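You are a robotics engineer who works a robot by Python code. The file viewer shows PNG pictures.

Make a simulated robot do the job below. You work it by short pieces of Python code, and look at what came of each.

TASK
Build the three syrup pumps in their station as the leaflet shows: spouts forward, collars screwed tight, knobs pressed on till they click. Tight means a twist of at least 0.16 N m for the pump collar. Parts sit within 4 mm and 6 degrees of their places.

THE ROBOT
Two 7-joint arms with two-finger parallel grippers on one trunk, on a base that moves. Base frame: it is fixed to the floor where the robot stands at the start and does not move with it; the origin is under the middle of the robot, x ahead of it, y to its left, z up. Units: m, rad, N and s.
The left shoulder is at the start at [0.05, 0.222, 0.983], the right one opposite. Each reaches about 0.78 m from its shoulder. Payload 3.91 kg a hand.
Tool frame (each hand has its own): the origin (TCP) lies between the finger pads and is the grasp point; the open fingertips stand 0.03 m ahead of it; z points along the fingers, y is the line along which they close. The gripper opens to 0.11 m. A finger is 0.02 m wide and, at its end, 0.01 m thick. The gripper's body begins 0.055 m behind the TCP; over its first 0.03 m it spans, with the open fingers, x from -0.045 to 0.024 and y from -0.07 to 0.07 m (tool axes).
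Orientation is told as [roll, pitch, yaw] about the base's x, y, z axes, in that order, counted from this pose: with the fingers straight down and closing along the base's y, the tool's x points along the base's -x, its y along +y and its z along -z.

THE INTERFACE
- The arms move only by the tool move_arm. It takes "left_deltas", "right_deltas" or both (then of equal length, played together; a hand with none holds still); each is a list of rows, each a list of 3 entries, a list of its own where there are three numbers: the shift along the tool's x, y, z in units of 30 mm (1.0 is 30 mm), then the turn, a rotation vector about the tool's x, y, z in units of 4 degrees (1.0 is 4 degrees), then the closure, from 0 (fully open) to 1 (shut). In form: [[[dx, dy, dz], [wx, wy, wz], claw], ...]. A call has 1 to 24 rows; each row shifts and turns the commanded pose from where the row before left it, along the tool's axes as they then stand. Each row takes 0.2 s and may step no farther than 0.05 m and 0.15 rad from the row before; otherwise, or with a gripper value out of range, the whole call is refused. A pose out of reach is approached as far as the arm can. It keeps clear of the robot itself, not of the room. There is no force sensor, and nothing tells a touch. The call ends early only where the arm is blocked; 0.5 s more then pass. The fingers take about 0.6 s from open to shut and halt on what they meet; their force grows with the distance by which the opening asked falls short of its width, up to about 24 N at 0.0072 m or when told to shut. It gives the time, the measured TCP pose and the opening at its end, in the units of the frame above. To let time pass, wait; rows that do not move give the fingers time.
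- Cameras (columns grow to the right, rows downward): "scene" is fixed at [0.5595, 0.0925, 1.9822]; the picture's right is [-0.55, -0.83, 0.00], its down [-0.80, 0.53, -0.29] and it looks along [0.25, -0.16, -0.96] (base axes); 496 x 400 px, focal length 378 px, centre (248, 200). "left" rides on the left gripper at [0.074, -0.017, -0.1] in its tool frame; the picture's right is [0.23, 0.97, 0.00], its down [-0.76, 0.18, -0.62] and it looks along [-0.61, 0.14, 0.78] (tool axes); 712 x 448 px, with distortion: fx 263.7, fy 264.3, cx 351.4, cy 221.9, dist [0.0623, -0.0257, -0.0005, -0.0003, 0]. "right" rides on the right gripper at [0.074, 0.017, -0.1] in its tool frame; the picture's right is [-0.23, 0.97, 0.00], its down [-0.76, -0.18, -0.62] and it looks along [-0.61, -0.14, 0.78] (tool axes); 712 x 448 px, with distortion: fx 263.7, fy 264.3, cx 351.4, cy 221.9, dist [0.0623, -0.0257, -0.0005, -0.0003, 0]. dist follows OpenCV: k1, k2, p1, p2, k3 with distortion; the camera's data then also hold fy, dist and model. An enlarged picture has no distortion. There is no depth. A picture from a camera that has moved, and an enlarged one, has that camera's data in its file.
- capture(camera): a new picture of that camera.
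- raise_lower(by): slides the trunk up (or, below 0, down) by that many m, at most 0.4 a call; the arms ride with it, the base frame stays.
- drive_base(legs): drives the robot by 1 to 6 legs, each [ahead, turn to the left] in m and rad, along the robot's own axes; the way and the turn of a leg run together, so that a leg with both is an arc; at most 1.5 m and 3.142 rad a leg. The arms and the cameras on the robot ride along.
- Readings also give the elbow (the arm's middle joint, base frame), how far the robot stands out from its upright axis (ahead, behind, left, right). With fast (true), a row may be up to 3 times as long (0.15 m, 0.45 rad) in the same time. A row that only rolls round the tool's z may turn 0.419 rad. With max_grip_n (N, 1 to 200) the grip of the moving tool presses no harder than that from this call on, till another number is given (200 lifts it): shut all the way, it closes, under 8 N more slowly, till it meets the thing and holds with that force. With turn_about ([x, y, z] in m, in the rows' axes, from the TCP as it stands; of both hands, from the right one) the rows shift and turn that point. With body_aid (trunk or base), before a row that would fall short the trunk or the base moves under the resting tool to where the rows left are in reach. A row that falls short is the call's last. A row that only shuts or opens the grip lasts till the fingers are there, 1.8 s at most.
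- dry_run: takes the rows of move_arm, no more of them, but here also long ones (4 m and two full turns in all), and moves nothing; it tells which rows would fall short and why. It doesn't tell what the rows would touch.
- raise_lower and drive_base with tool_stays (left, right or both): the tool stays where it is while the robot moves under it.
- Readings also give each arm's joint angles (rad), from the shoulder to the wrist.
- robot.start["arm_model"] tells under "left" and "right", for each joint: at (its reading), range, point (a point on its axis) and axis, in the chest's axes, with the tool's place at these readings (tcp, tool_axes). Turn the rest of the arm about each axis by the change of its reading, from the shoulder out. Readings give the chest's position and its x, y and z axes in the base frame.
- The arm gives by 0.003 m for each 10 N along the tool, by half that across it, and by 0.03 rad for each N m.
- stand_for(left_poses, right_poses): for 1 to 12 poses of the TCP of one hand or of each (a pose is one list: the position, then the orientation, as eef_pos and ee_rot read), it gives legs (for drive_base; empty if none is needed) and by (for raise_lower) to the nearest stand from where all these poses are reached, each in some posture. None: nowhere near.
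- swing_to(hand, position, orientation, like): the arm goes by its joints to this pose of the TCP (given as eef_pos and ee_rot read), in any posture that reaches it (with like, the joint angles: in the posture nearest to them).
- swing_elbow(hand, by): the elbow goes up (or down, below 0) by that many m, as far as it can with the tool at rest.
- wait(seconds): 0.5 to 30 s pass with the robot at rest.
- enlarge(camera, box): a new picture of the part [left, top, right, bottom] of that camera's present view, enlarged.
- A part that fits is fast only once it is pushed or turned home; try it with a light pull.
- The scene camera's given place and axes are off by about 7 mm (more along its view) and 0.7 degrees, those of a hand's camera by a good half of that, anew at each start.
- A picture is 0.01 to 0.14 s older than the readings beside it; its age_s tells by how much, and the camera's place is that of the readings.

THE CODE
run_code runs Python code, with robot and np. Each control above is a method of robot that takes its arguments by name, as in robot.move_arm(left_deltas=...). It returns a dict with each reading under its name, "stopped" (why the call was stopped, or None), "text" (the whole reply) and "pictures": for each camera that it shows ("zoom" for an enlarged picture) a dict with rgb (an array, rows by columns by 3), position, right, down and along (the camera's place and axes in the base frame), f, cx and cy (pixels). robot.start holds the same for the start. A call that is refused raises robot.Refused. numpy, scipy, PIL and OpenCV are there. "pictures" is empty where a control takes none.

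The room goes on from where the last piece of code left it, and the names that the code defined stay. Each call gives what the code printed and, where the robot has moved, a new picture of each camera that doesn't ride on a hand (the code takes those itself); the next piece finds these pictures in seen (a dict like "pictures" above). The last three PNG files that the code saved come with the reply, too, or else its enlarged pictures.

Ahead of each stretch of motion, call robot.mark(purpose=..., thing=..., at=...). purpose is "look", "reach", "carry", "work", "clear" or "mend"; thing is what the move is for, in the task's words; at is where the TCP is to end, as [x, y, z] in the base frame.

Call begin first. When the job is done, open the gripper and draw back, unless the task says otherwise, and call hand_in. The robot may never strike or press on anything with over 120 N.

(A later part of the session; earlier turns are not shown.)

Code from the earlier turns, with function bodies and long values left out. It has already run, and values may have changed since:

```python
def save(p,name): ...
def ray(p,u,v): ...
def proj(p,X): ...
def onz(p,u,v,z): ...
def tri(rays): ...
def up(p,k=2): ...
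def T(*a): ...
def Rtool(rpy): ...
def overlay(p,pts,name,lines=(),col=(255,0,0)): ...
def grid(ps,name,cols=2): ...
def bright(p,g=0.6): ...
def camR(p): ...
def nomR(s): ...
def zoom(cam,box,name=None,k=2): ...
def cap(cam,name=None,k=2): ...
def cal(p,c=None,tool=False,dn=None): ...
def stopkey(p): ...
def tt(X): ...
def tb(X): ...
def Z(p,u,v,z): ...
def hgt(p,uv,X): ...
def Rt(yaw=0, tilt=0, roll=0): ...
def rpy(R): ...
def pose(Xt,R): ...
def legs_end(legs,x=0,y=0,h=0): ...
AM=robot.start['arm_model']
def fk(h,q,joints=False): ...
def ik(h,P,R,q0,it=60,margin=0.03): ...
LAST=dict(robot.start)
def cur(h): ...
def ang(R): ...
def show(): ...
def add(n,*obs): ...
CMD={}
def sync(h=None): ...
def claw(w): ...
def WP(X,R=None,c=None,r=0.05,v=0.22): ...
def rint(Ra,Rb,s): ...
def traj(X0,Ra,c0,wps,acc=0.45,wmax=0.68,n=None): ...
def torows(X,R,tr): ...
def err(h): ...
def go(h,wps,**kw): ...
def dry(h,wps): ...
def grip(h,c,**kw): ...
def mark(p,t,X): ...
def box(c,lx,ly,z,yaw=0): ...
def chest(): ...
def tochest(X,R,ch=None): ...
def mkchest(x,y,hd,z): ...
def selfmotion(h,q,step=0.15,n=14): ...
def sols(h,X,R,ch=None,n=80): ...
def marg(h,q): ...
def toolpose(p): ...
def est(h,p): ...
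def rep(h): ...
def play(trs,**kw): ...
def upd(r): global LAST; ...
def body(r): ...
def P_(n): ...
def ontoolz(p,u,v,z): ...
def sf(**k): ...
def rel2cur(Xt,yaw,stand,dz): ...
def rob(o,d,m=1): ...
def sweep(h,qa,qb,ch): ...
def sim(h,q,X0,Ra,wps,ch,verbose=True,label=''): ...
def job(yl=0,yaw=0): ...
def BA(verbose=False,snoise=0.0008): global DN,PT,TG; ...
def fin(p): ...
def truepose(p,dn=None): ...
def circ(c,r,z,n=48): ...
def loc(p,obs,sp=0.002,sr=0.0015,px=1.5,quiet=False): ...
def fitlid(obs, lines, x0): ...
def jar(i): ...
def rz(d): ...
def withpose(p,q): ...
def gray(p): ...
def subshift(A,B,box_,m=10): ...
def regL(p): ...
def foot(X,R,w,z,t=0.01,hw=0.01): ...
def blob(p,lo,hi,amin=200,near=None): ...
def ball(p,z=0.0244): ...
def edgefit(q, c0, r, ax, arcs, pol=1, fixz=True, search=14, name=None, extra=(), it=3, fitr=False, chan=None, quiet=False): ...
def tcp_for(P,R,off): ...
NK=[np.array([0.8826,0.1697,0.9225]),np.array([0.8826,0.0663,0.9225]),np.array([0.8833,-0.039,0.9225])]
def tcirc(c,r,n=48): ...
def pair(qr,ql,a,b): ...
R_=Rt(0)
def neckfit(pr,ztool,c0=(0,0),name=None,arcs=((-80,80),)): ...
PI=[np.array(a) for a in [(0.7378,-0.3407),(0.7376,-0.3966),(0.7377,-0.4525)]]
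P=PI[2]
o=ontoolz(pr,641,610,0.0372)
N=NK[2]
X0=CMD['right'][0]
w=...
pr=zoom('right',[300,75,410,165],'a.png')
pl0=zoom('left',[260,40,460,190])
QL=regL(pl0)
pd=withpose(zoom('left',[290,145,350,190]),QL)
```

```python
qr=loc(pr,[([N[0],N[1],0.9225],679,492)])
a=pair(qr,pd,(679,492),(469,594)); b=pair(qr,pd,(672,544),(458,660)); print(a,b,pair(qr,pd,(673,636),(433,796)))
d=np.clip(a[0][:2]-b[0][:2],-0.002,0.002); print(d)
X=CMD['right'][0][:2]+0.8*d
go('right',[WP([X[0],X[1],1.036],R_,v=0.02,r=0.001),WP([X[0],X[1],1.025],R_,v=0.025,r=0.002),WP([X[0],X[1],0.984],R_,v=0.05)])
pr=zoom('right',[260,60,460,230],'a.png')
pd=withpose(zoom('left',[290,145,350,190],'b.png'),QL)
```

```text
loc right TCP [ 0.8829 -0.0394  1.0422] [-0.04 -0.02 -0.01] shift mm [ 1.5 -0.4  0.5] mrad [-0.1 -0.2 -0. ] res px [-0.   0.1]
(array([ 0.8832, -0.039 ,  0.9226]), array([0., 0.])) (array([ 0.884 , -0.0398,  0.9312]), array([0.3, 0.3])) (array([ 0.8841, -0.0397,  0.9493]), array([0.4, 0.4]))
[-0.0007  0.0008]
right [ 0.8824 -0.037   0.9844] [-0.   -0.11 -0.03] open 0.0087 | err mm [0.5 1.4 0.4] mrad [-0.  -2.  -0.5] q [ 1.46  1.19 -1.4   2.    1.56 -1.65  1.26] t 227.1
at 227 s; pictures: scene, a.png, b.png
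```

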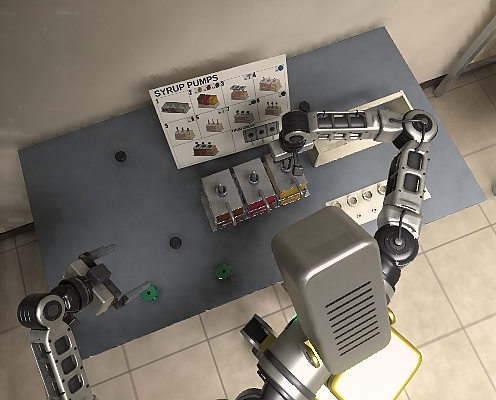

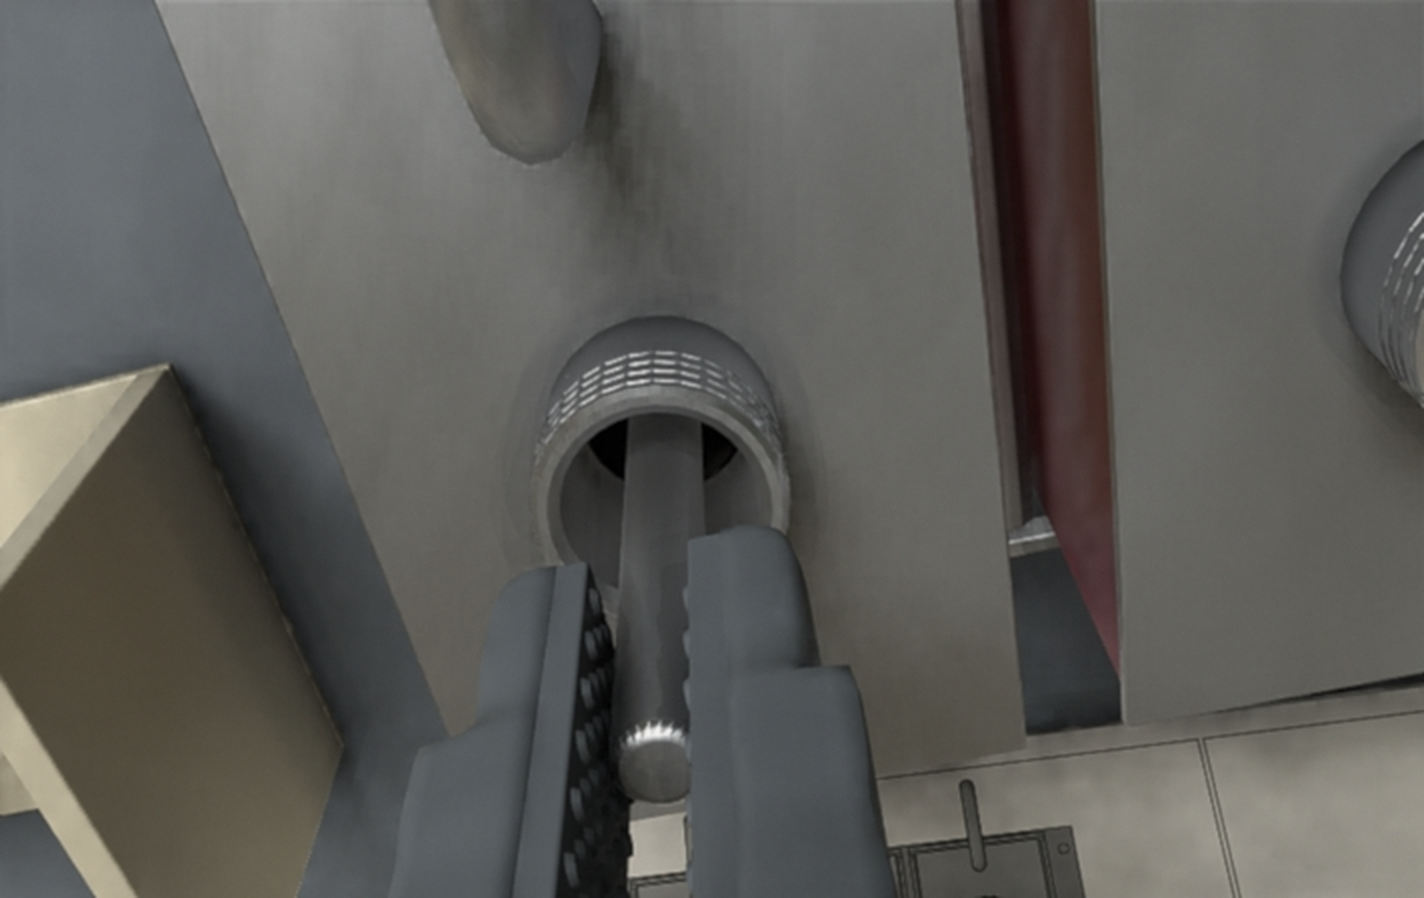

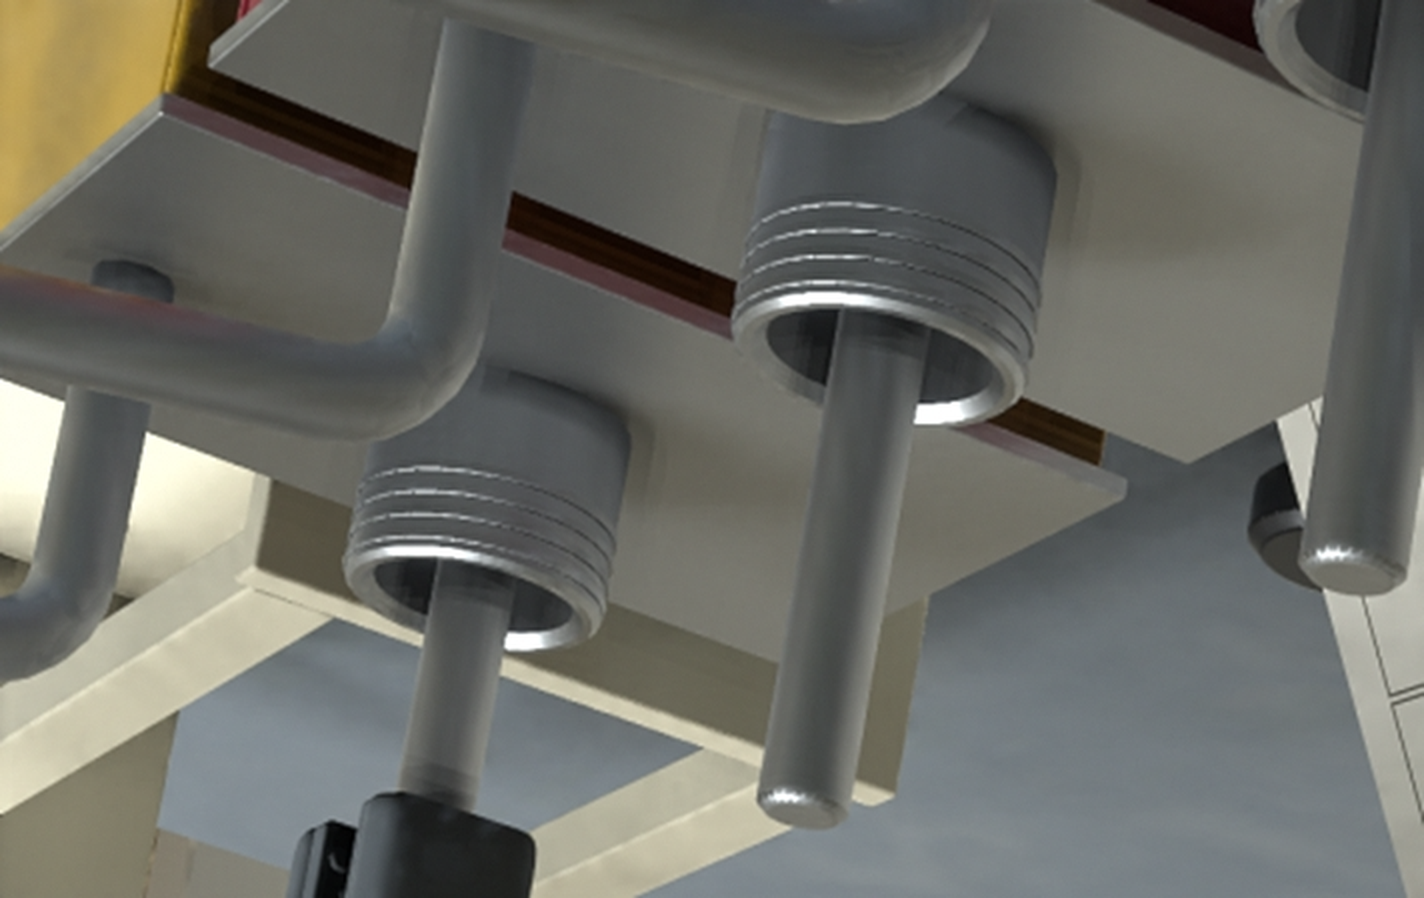

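```python
mark('clear','piston 3',CMD['right'][0])
grip('right',claw(0.026))
pr=zoom('right',[260,60,460,230],'a.png')
pl0=zoom('left',[260,40,460,190]); QL=regL(pl0)
pd=withpose(zoom('left',[270,140,370,230],'b.png'),QL)
ps=zoom('scene',[280,80,340,130],'c.png',k=2)
for k,v in LAST.items():
    if k not in('pictures','text'): print(k,v)
print(AM['left']['range']); print(AM['right']['range'])
```

```text
right [ 0.8823 -0.037   0.9843] [-0.   -0.11 -0.03] open 0.0259 | err mm [0.4 1.4 0.3] mrad [-0.  -2.  -0.5] q [ 1.46  1.19 -1.4   2.    1.56 -1.65  1.26] t 227.6
left shift px [ 0.19 -0.75  0.98]
stopped None
t 227.6
left_eef_pos [0.7932, 0.2928, 1.1355]
left_ee_rot [0.001, -0.695, -1.354]
left_opening 0.1083
left_joint angles [1.517, 0.979, -1.101, 1.566, 2.117, -1.588, -0.901]
left_elbow [0.5117, 0.4748, 1.1626]
right_eef_pos [0.8551, -0.2205, 0.9843]
right_ee_rot [0.0, -0.002, -0.211]
right_opening 0.0259
right_joint angles [1.457, 1.192, -1.398, 1.995, 1.56, -1.653, 1.258]
right_elbow [0.6963, -0.4579, 1.1514]
right joints allow a turn about the tool's z of [1.745, -4.189]
trunk travel left (down, up) [-0.403, 0.079]
robot x, y, heading [0.4015, -0.0274, 0.247]
stands out [0.53, 0.293, 0.528, 0.557]
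chest position [0.4005, -0.0275, 1.1637]
chest axes [[0.9689, 0.2474, 0.0], [-0.2474, 0.9689, 0.0], [0.0, 0.0, 1.0]]
[[-1.15192, 2.96706], [-0.40143, 2.56563], [-2.56563, 2.56563], [0.03491, 2.51327], [-2.86234, 2.86234], [-2.00713, 2.00713], [-3.00197, 3.00197]]
[[-1.15192, 2.96706], [-0.40143, 2.56563], [-2.56563, 2.56563], [0.03491, 2.51327], [-2.86234, 2.86234], [-2.00713, 2.00713], [-3.00197, 3.00197]]
at 228 s; pictures: scene, a.png, b.png, c.png
```

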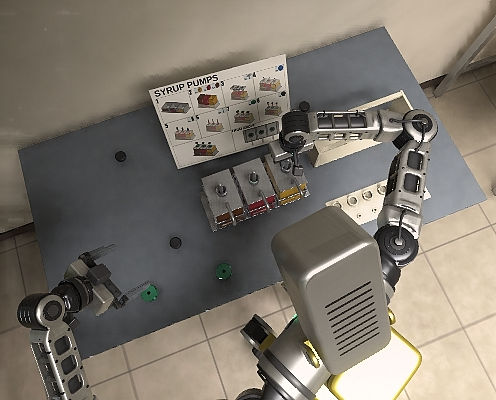

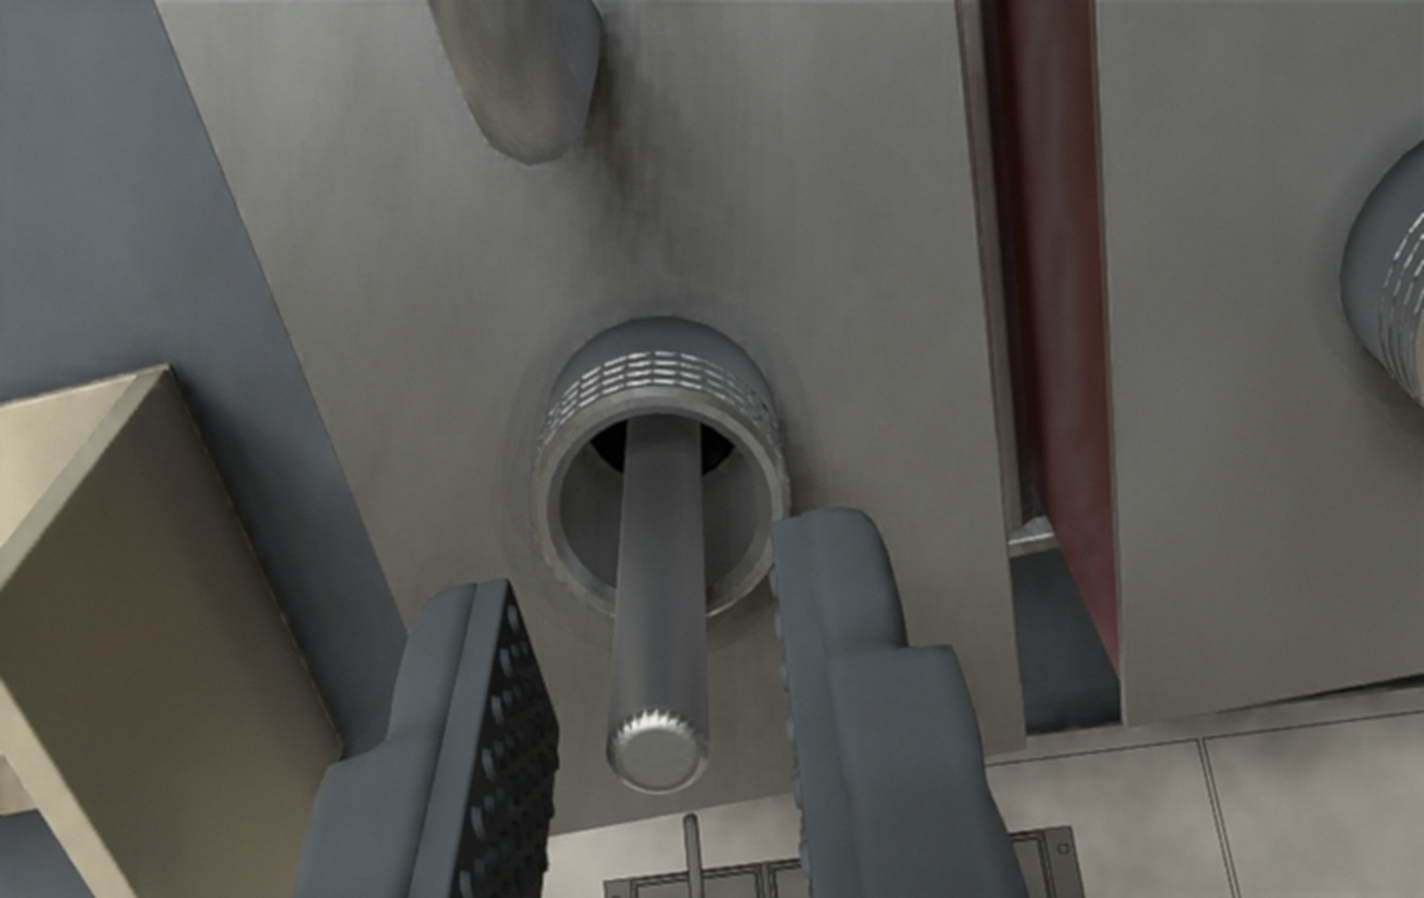

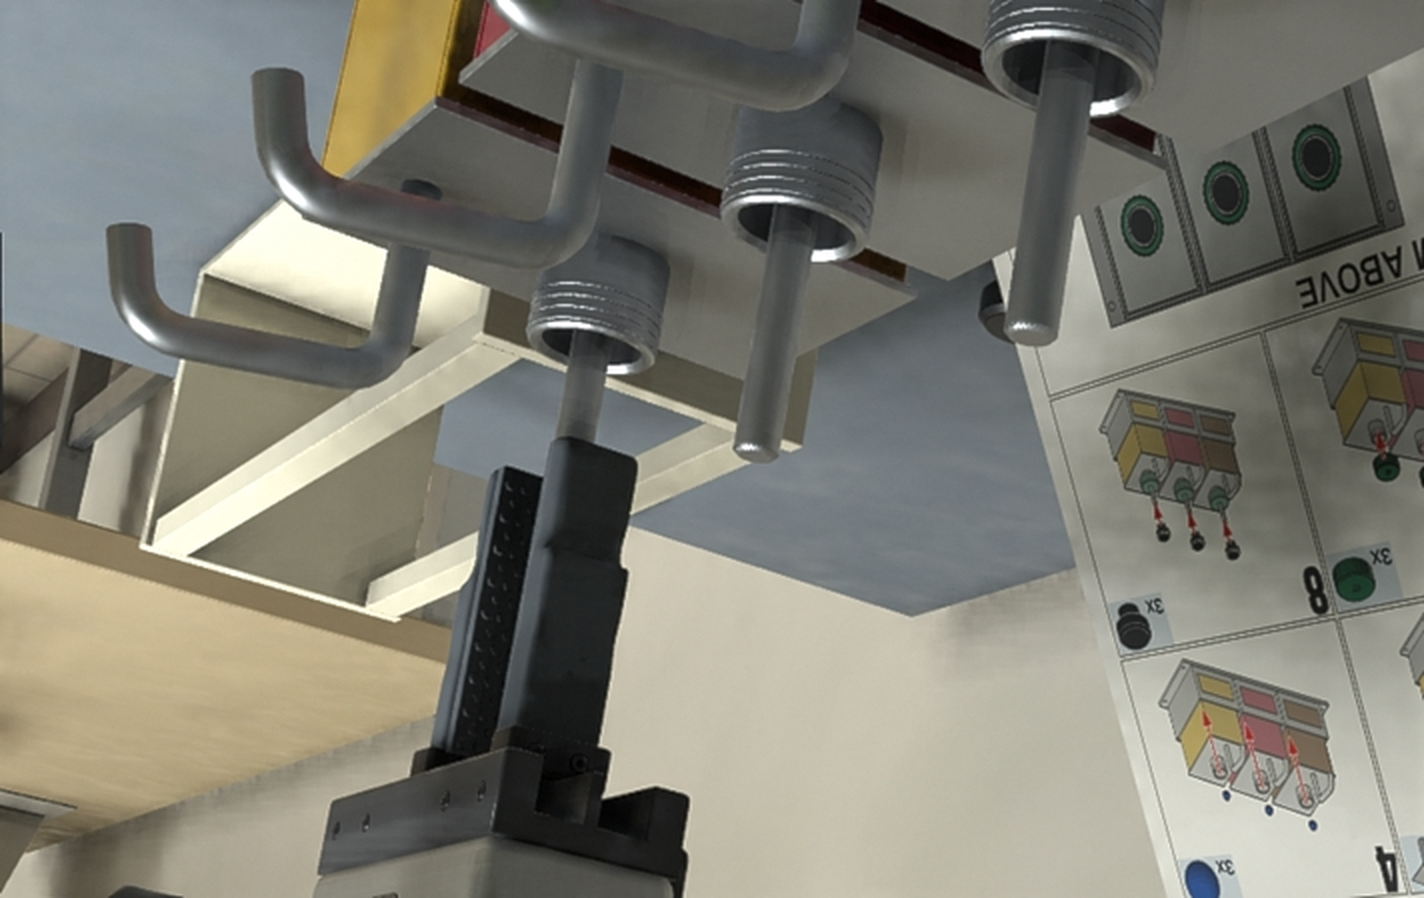

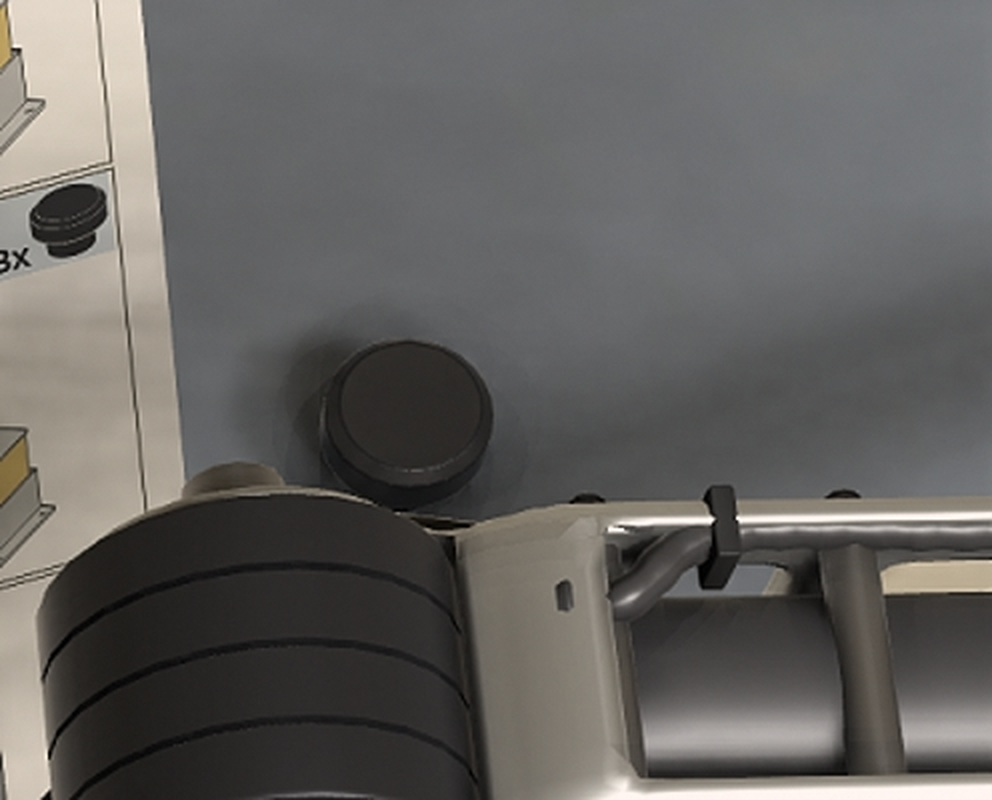

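```python
pc=cap('left','a.png')
q=cal(pc)
for n,X in dict(k1=(1.175,0.449,0.779),k2=(0.817,0.364,0.779),k3=(1.123,-0.222,0.779),c1=(0.676,0.25,0.779),c2=(0.697,0.49,0.779),c3=(0.737,0.639,0.779)).items(): print(n,proj(q,tb(X))/2)
```

```text
k1 [[609.8332  76.5111]]
k2 [[420.8333 -39.1038]]
k3 [[352.3961 171.9245]]
c1 [[275.816  -42.1215]]
c2 [[ 414.2576 -175.7604]]
c3 [[-35459.4823  74603.1967]]
at 228 s; pictures: a.png
```

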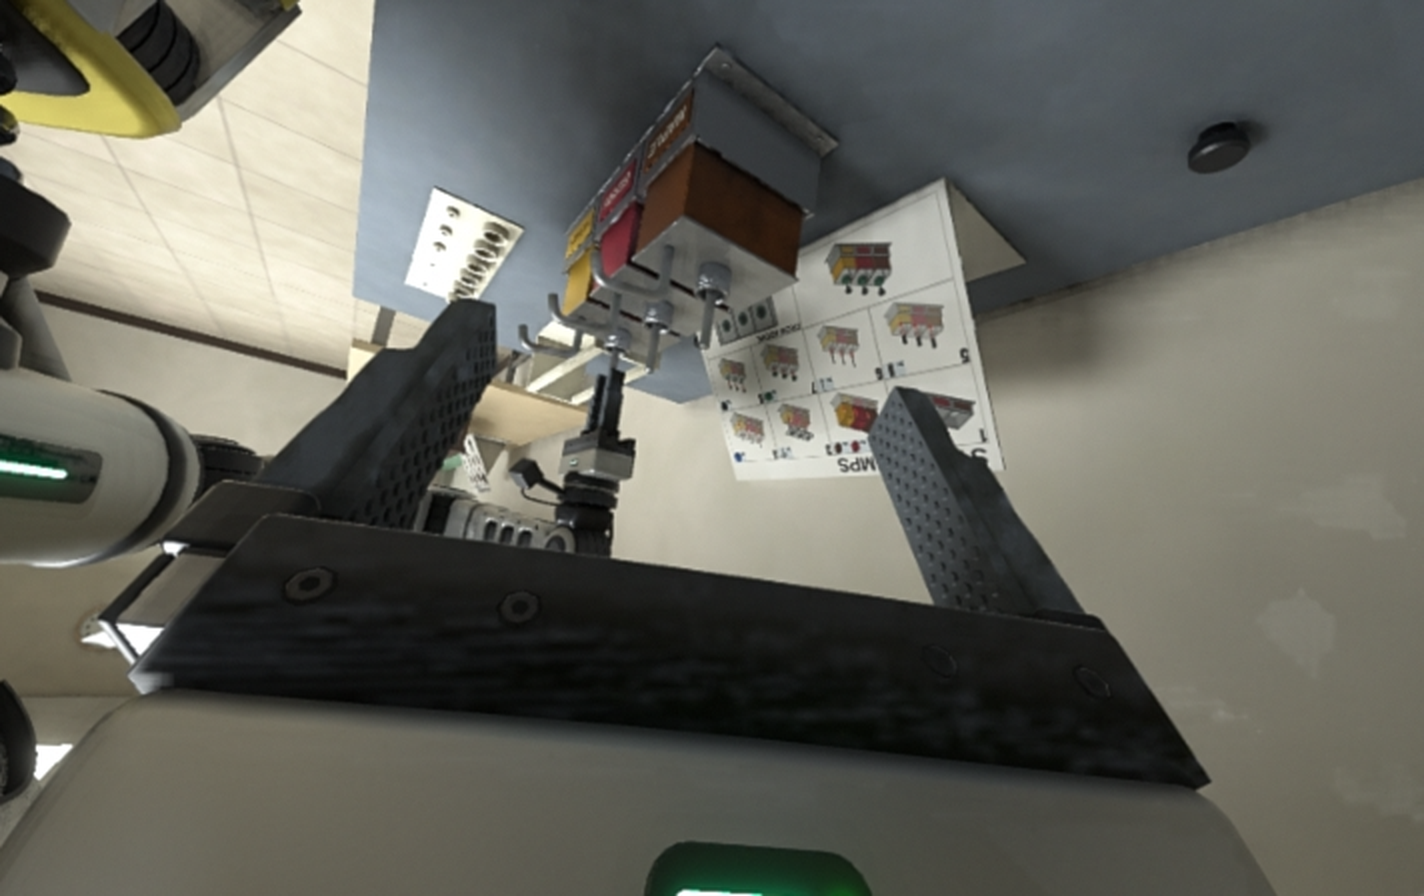

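```python
pk=withpose(zoom('left',[585,52,635,95],'a.png'),QL) if False else zoom('left',[585,52,635,95],'a.png')
qs=cal(cap('scene'))
for n,X in dict(k1=(1.175,0.449,0.779),k2=(0.817,0.364,0.779),k3=(1.123,-0.222,0.779),c1=(0.676,0.25,0.779),c2=(0.697,0.49,0.779),c3=(0.737,0.639,0.779)).items(): print(n,proj(qs,tb(X))/2)
pk1=zoom('scene',[100,140,142,174],'b.png')
pk3l=zoom('left',[335,155,370,185],'c.png')
```

```text
k1 [[120.5134 155.9642]]
k2 [[175.543  242.5656]]
k3 [[304.6738 105.3364]]
c1 [[223.6929 270.924 ]]
c2 [[148.8299 292.7454]]
c3 [[ 99.1138 298.1632]]
at 228 s; pictures: a.png, b.png, c.png
```

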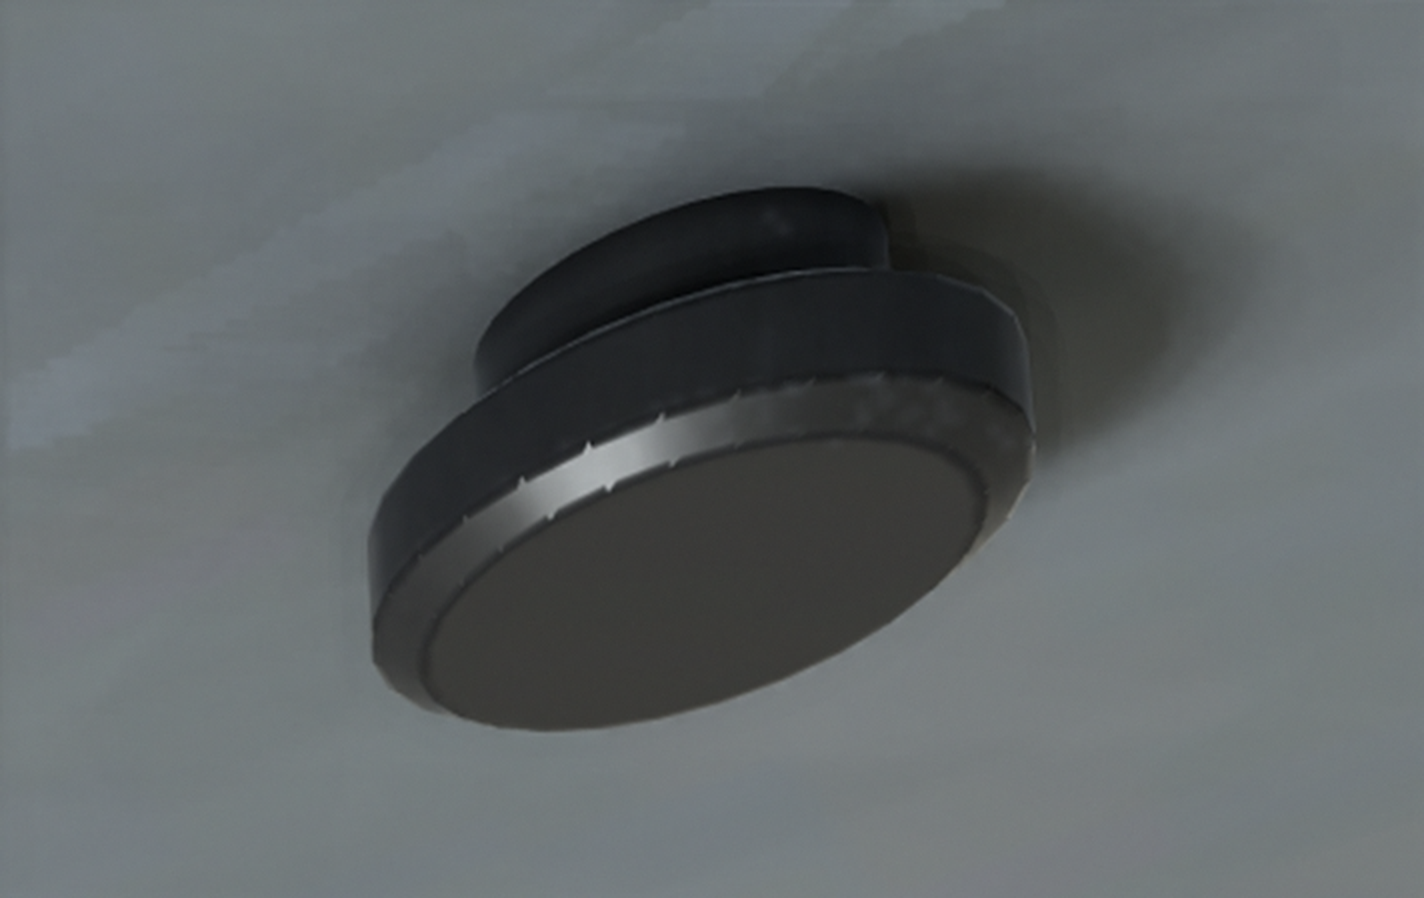

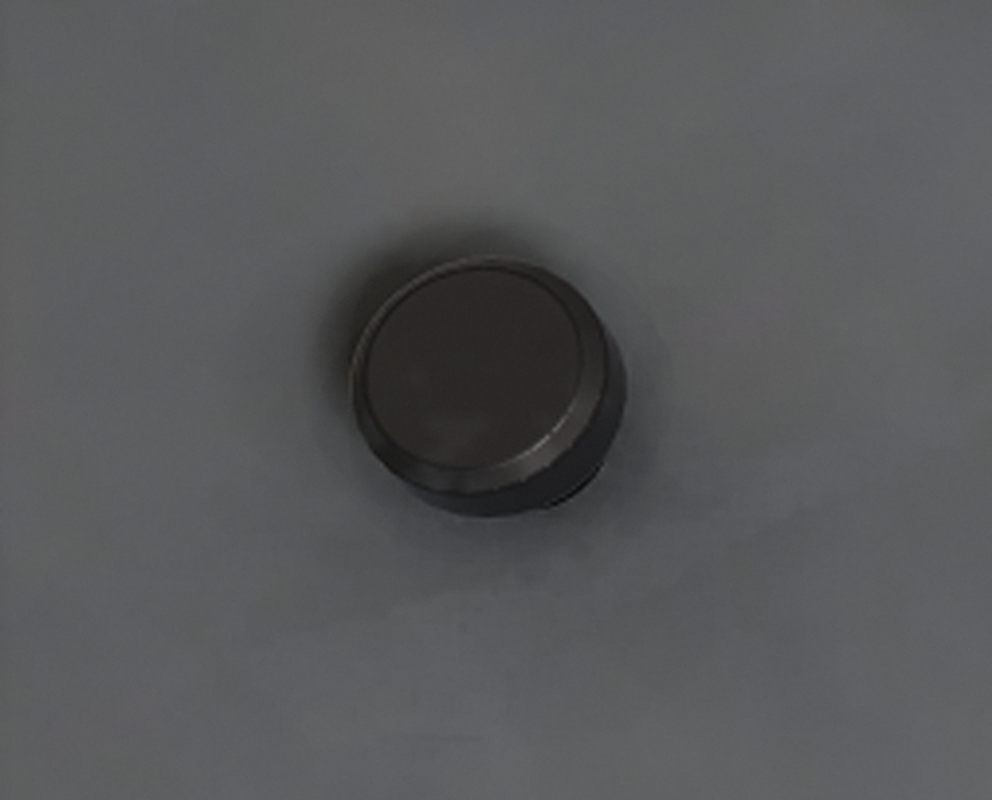

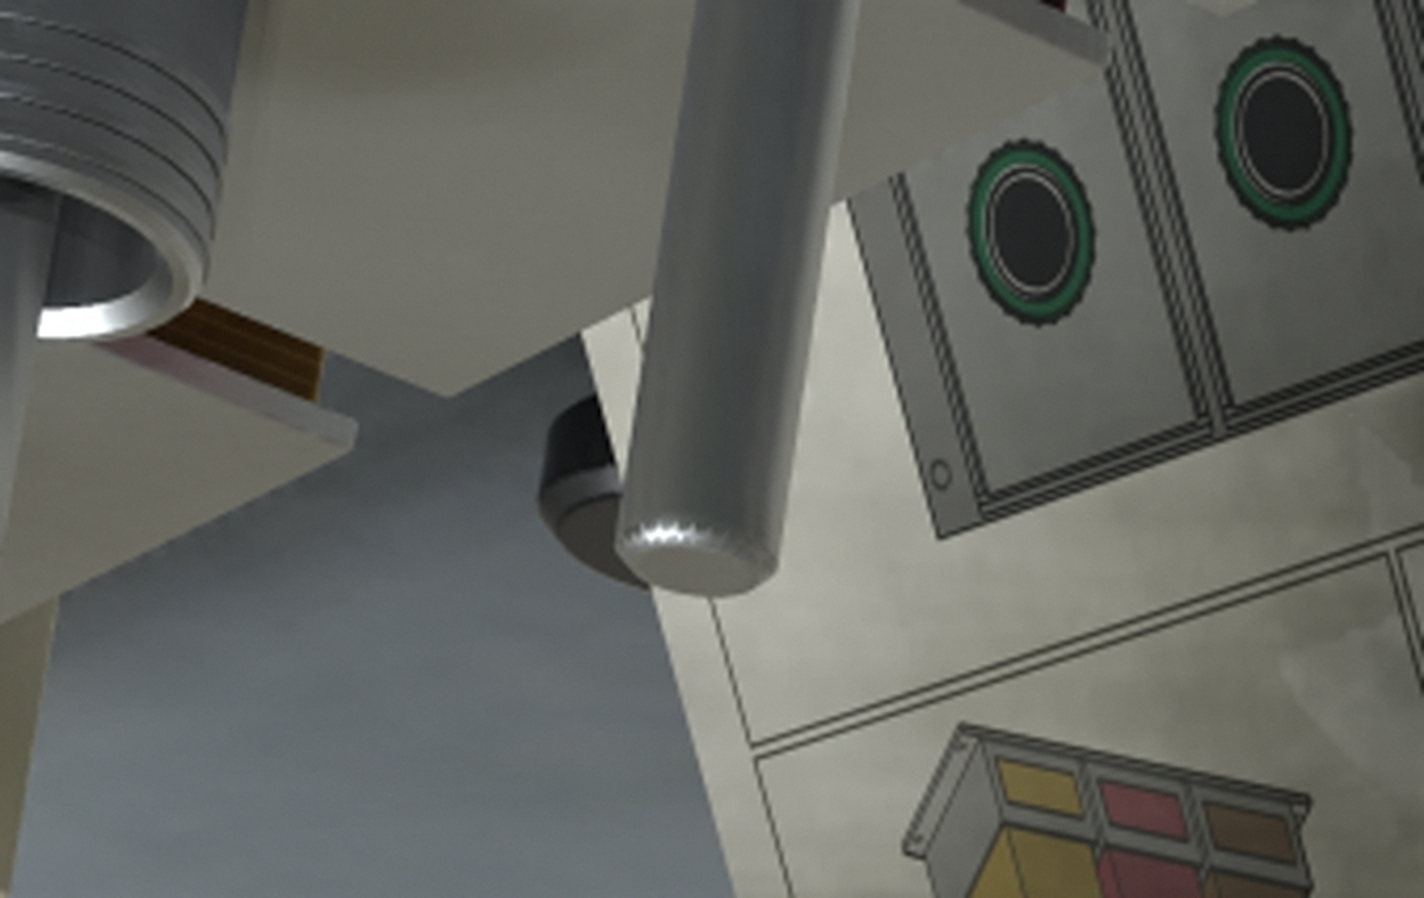

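```python
qk=withpose(pk,QL); qk1=cal(pk1)
print(np.allclose(pk['along'],pl0['along'],atol=1e-2), pk['along'],pl0['along'], pk['cx'],pk['cy'])
a=pair(qk,qk1,(706,583),(474,367)); print(a)
K1=a[0]
zt=K1[2]
L=[circ(K1,0.0160,zt),circ(K1,0.019,zt-0.003),circ(K1,0.019,zt-0.012),circ(K1,0.012,0.7595)]
overlay(qk,[],'a.png',L); overlay(qk1,[],'b.png',L)
K3=Z(ps,410,405,zt); print(K3)
overlay(withpose(pk3l,QL),[],'c.png',[circ(K3,0.0160,zt),circ(K3,0.019,zt-0.003),circ(K3,0.019,zt-0.012)])
```

```text
True [ 0.3457 -0.9143 -0.2111] [ 0.3457 -0.9143 -0.2111] -4683.6 3534.0
(array([1.174 , 0.4491, 0.7846]), array([0.1, 0.1]))
[ 1.1204 -0.2199  0.7846]
at 228 s; pictures: a.png, b.png, c.png
```

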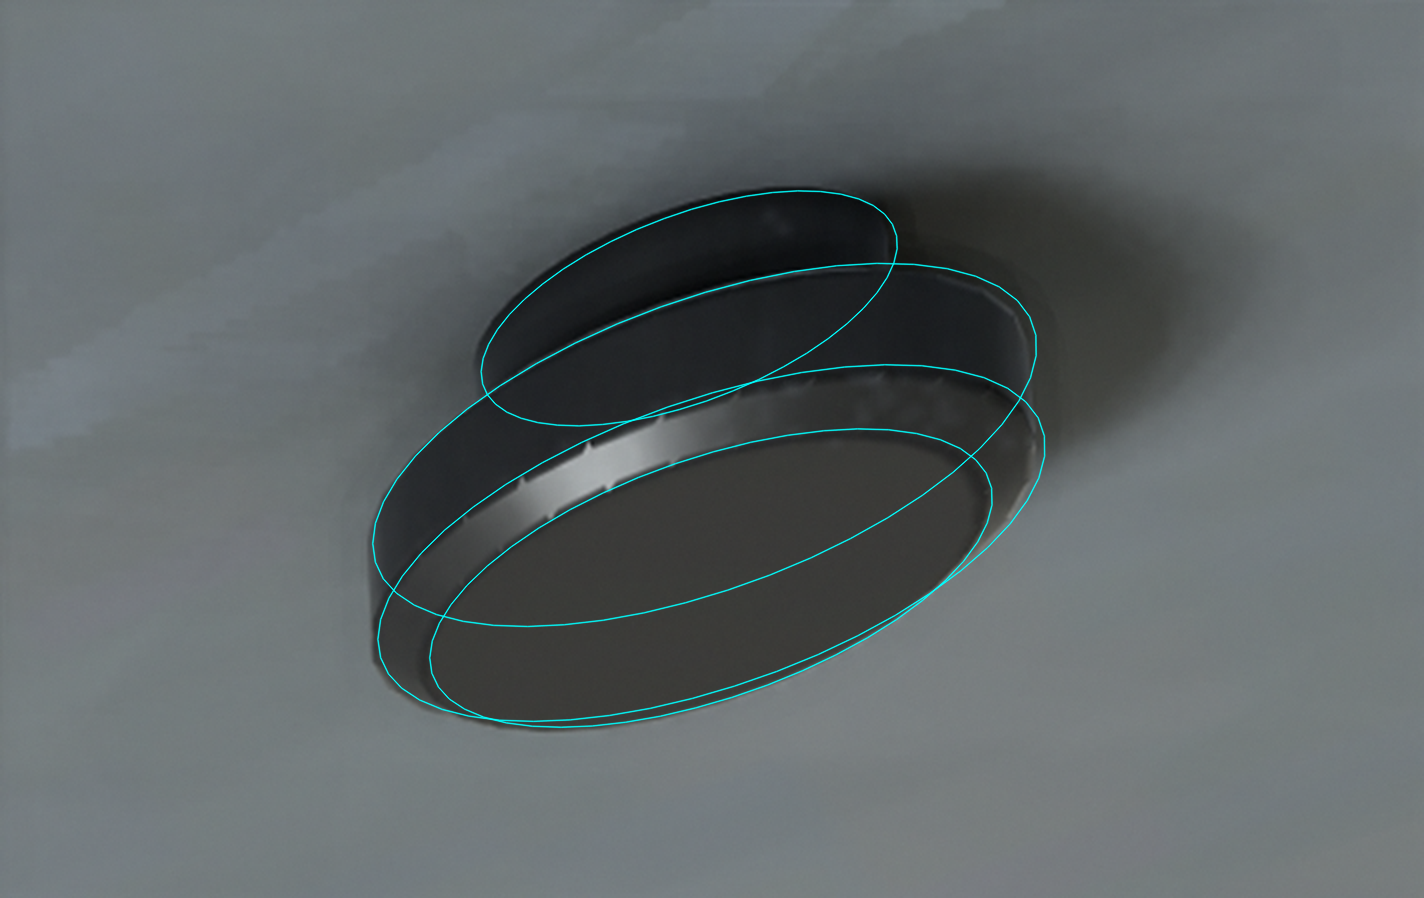

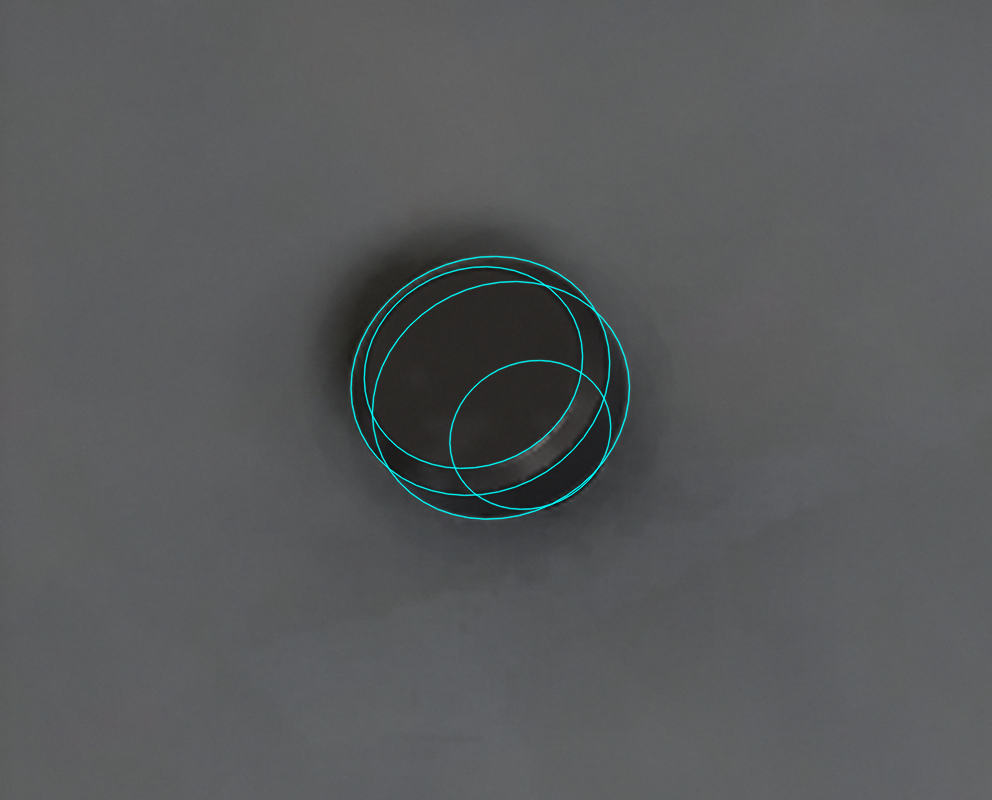

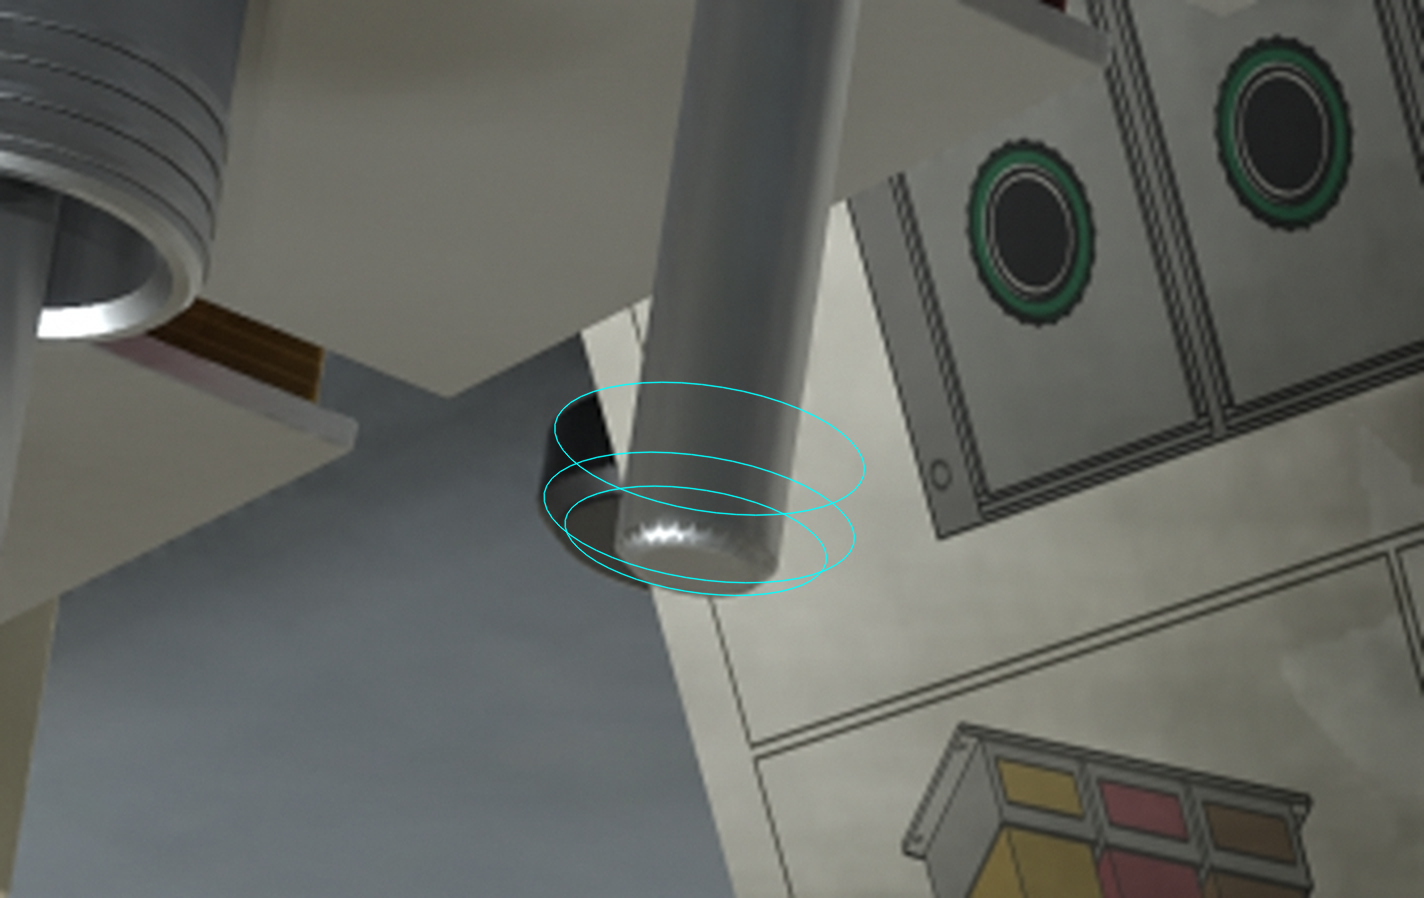

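```python
K1=np.array([1.174,0.4491,0.785]); K3=np.array([1.1195,-0.2205,0.785])
qr=loc(pr,[([N[0],N[1]+0.002,0.9225],664,522)],sp=0.01,quiet=True)
qt=cal(pr,tool=True)
def ontoolx(p,u,v,x):
    o,d=ray(cal(p,tool=True),u,v); return o+d*(x-o[0])/d[0]
for uv in [(775,522),(850,509),(880,540),(906,643),(951,648),(968,720),(990,800),(1025,897),(785,690),(812,897)]: print(uv,ontoolx(pr,*uv,0.01))
for uv in [(508,580),(450,588),(405,640),(385,742),(328,768),(297,897)]: print(uv,ontoolx(pr,*uv,0.01))
# riser, from the left camera
def ony(q,u,v,y):
    o,d=ray(q,u,v); o=tt(o); d=tt(d); return o+d*(y-o[1])/d[1]
for uv in [(578,65),(622,70),(600,200),(565,170),(575,245),(535,267),(500,262),(480,216)]: print(uv,ony(pd,*uv,0.0663))
pc1=zoom('scene',[203,254,245,288],'a.png'); pc2=zoom('scene',[128,276,170,310],'b.png'); pk2=zoom('scene',[155,226,197,260],'c.png')
```

```text
(775, 522) [0.01   0.0142 0.029 ]
(850, 509) [0.01   0.0217 0.0284]
(880, 540) [0.01   0.0238 0.0208]
(906, 643) [0.01   0.0239 0.0021]
(951, 648) [ 0.01    0.0273 -0.    ]
(968, 720) [ 0.01    0.0271 -0.0105]
(990, 800) [ 0.01    0.027  -0.0207]
(1025, 897) [ 0.01    0.0275 -0.0313]
(785, 690) [ 0.01    0.0134 -0.0015]
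(812, 897) [ 0.01    0.0137 -0.0278]
(508, 580) [ 0.01   -0.0135  0.0286]
(450, 588) [ 0.01   -0.0198  0.0296]
(405, 640) [ 0.01   -0.0233  0.0205]
(385, 742) [ 0.01   -0.0224  0.0026]
(328, 768) [ 0.01   -0.0274  0.0002]
(297, 897) [ 0.01   -0.0264 -0.0174]
(578, 65) [0.8278 0.0663 0.9066]
(622, 70) [0.8374 0.0663 0.9037]
(600, 200) [0.838  0.0663 0.9332]
(565, 170) [0.8293 0.0663 0.9298]
(575, 245) [0.8345 0.0663 0.9447]
(535, 267) [0.8269 0.0663 0.9524]
(500, 262) [0.8195 0.0663 0.954 ]
(480, 216) [0.8136 0.0663 0.9462]
at 228 s; pictures: a.png, b.png, c.png
```

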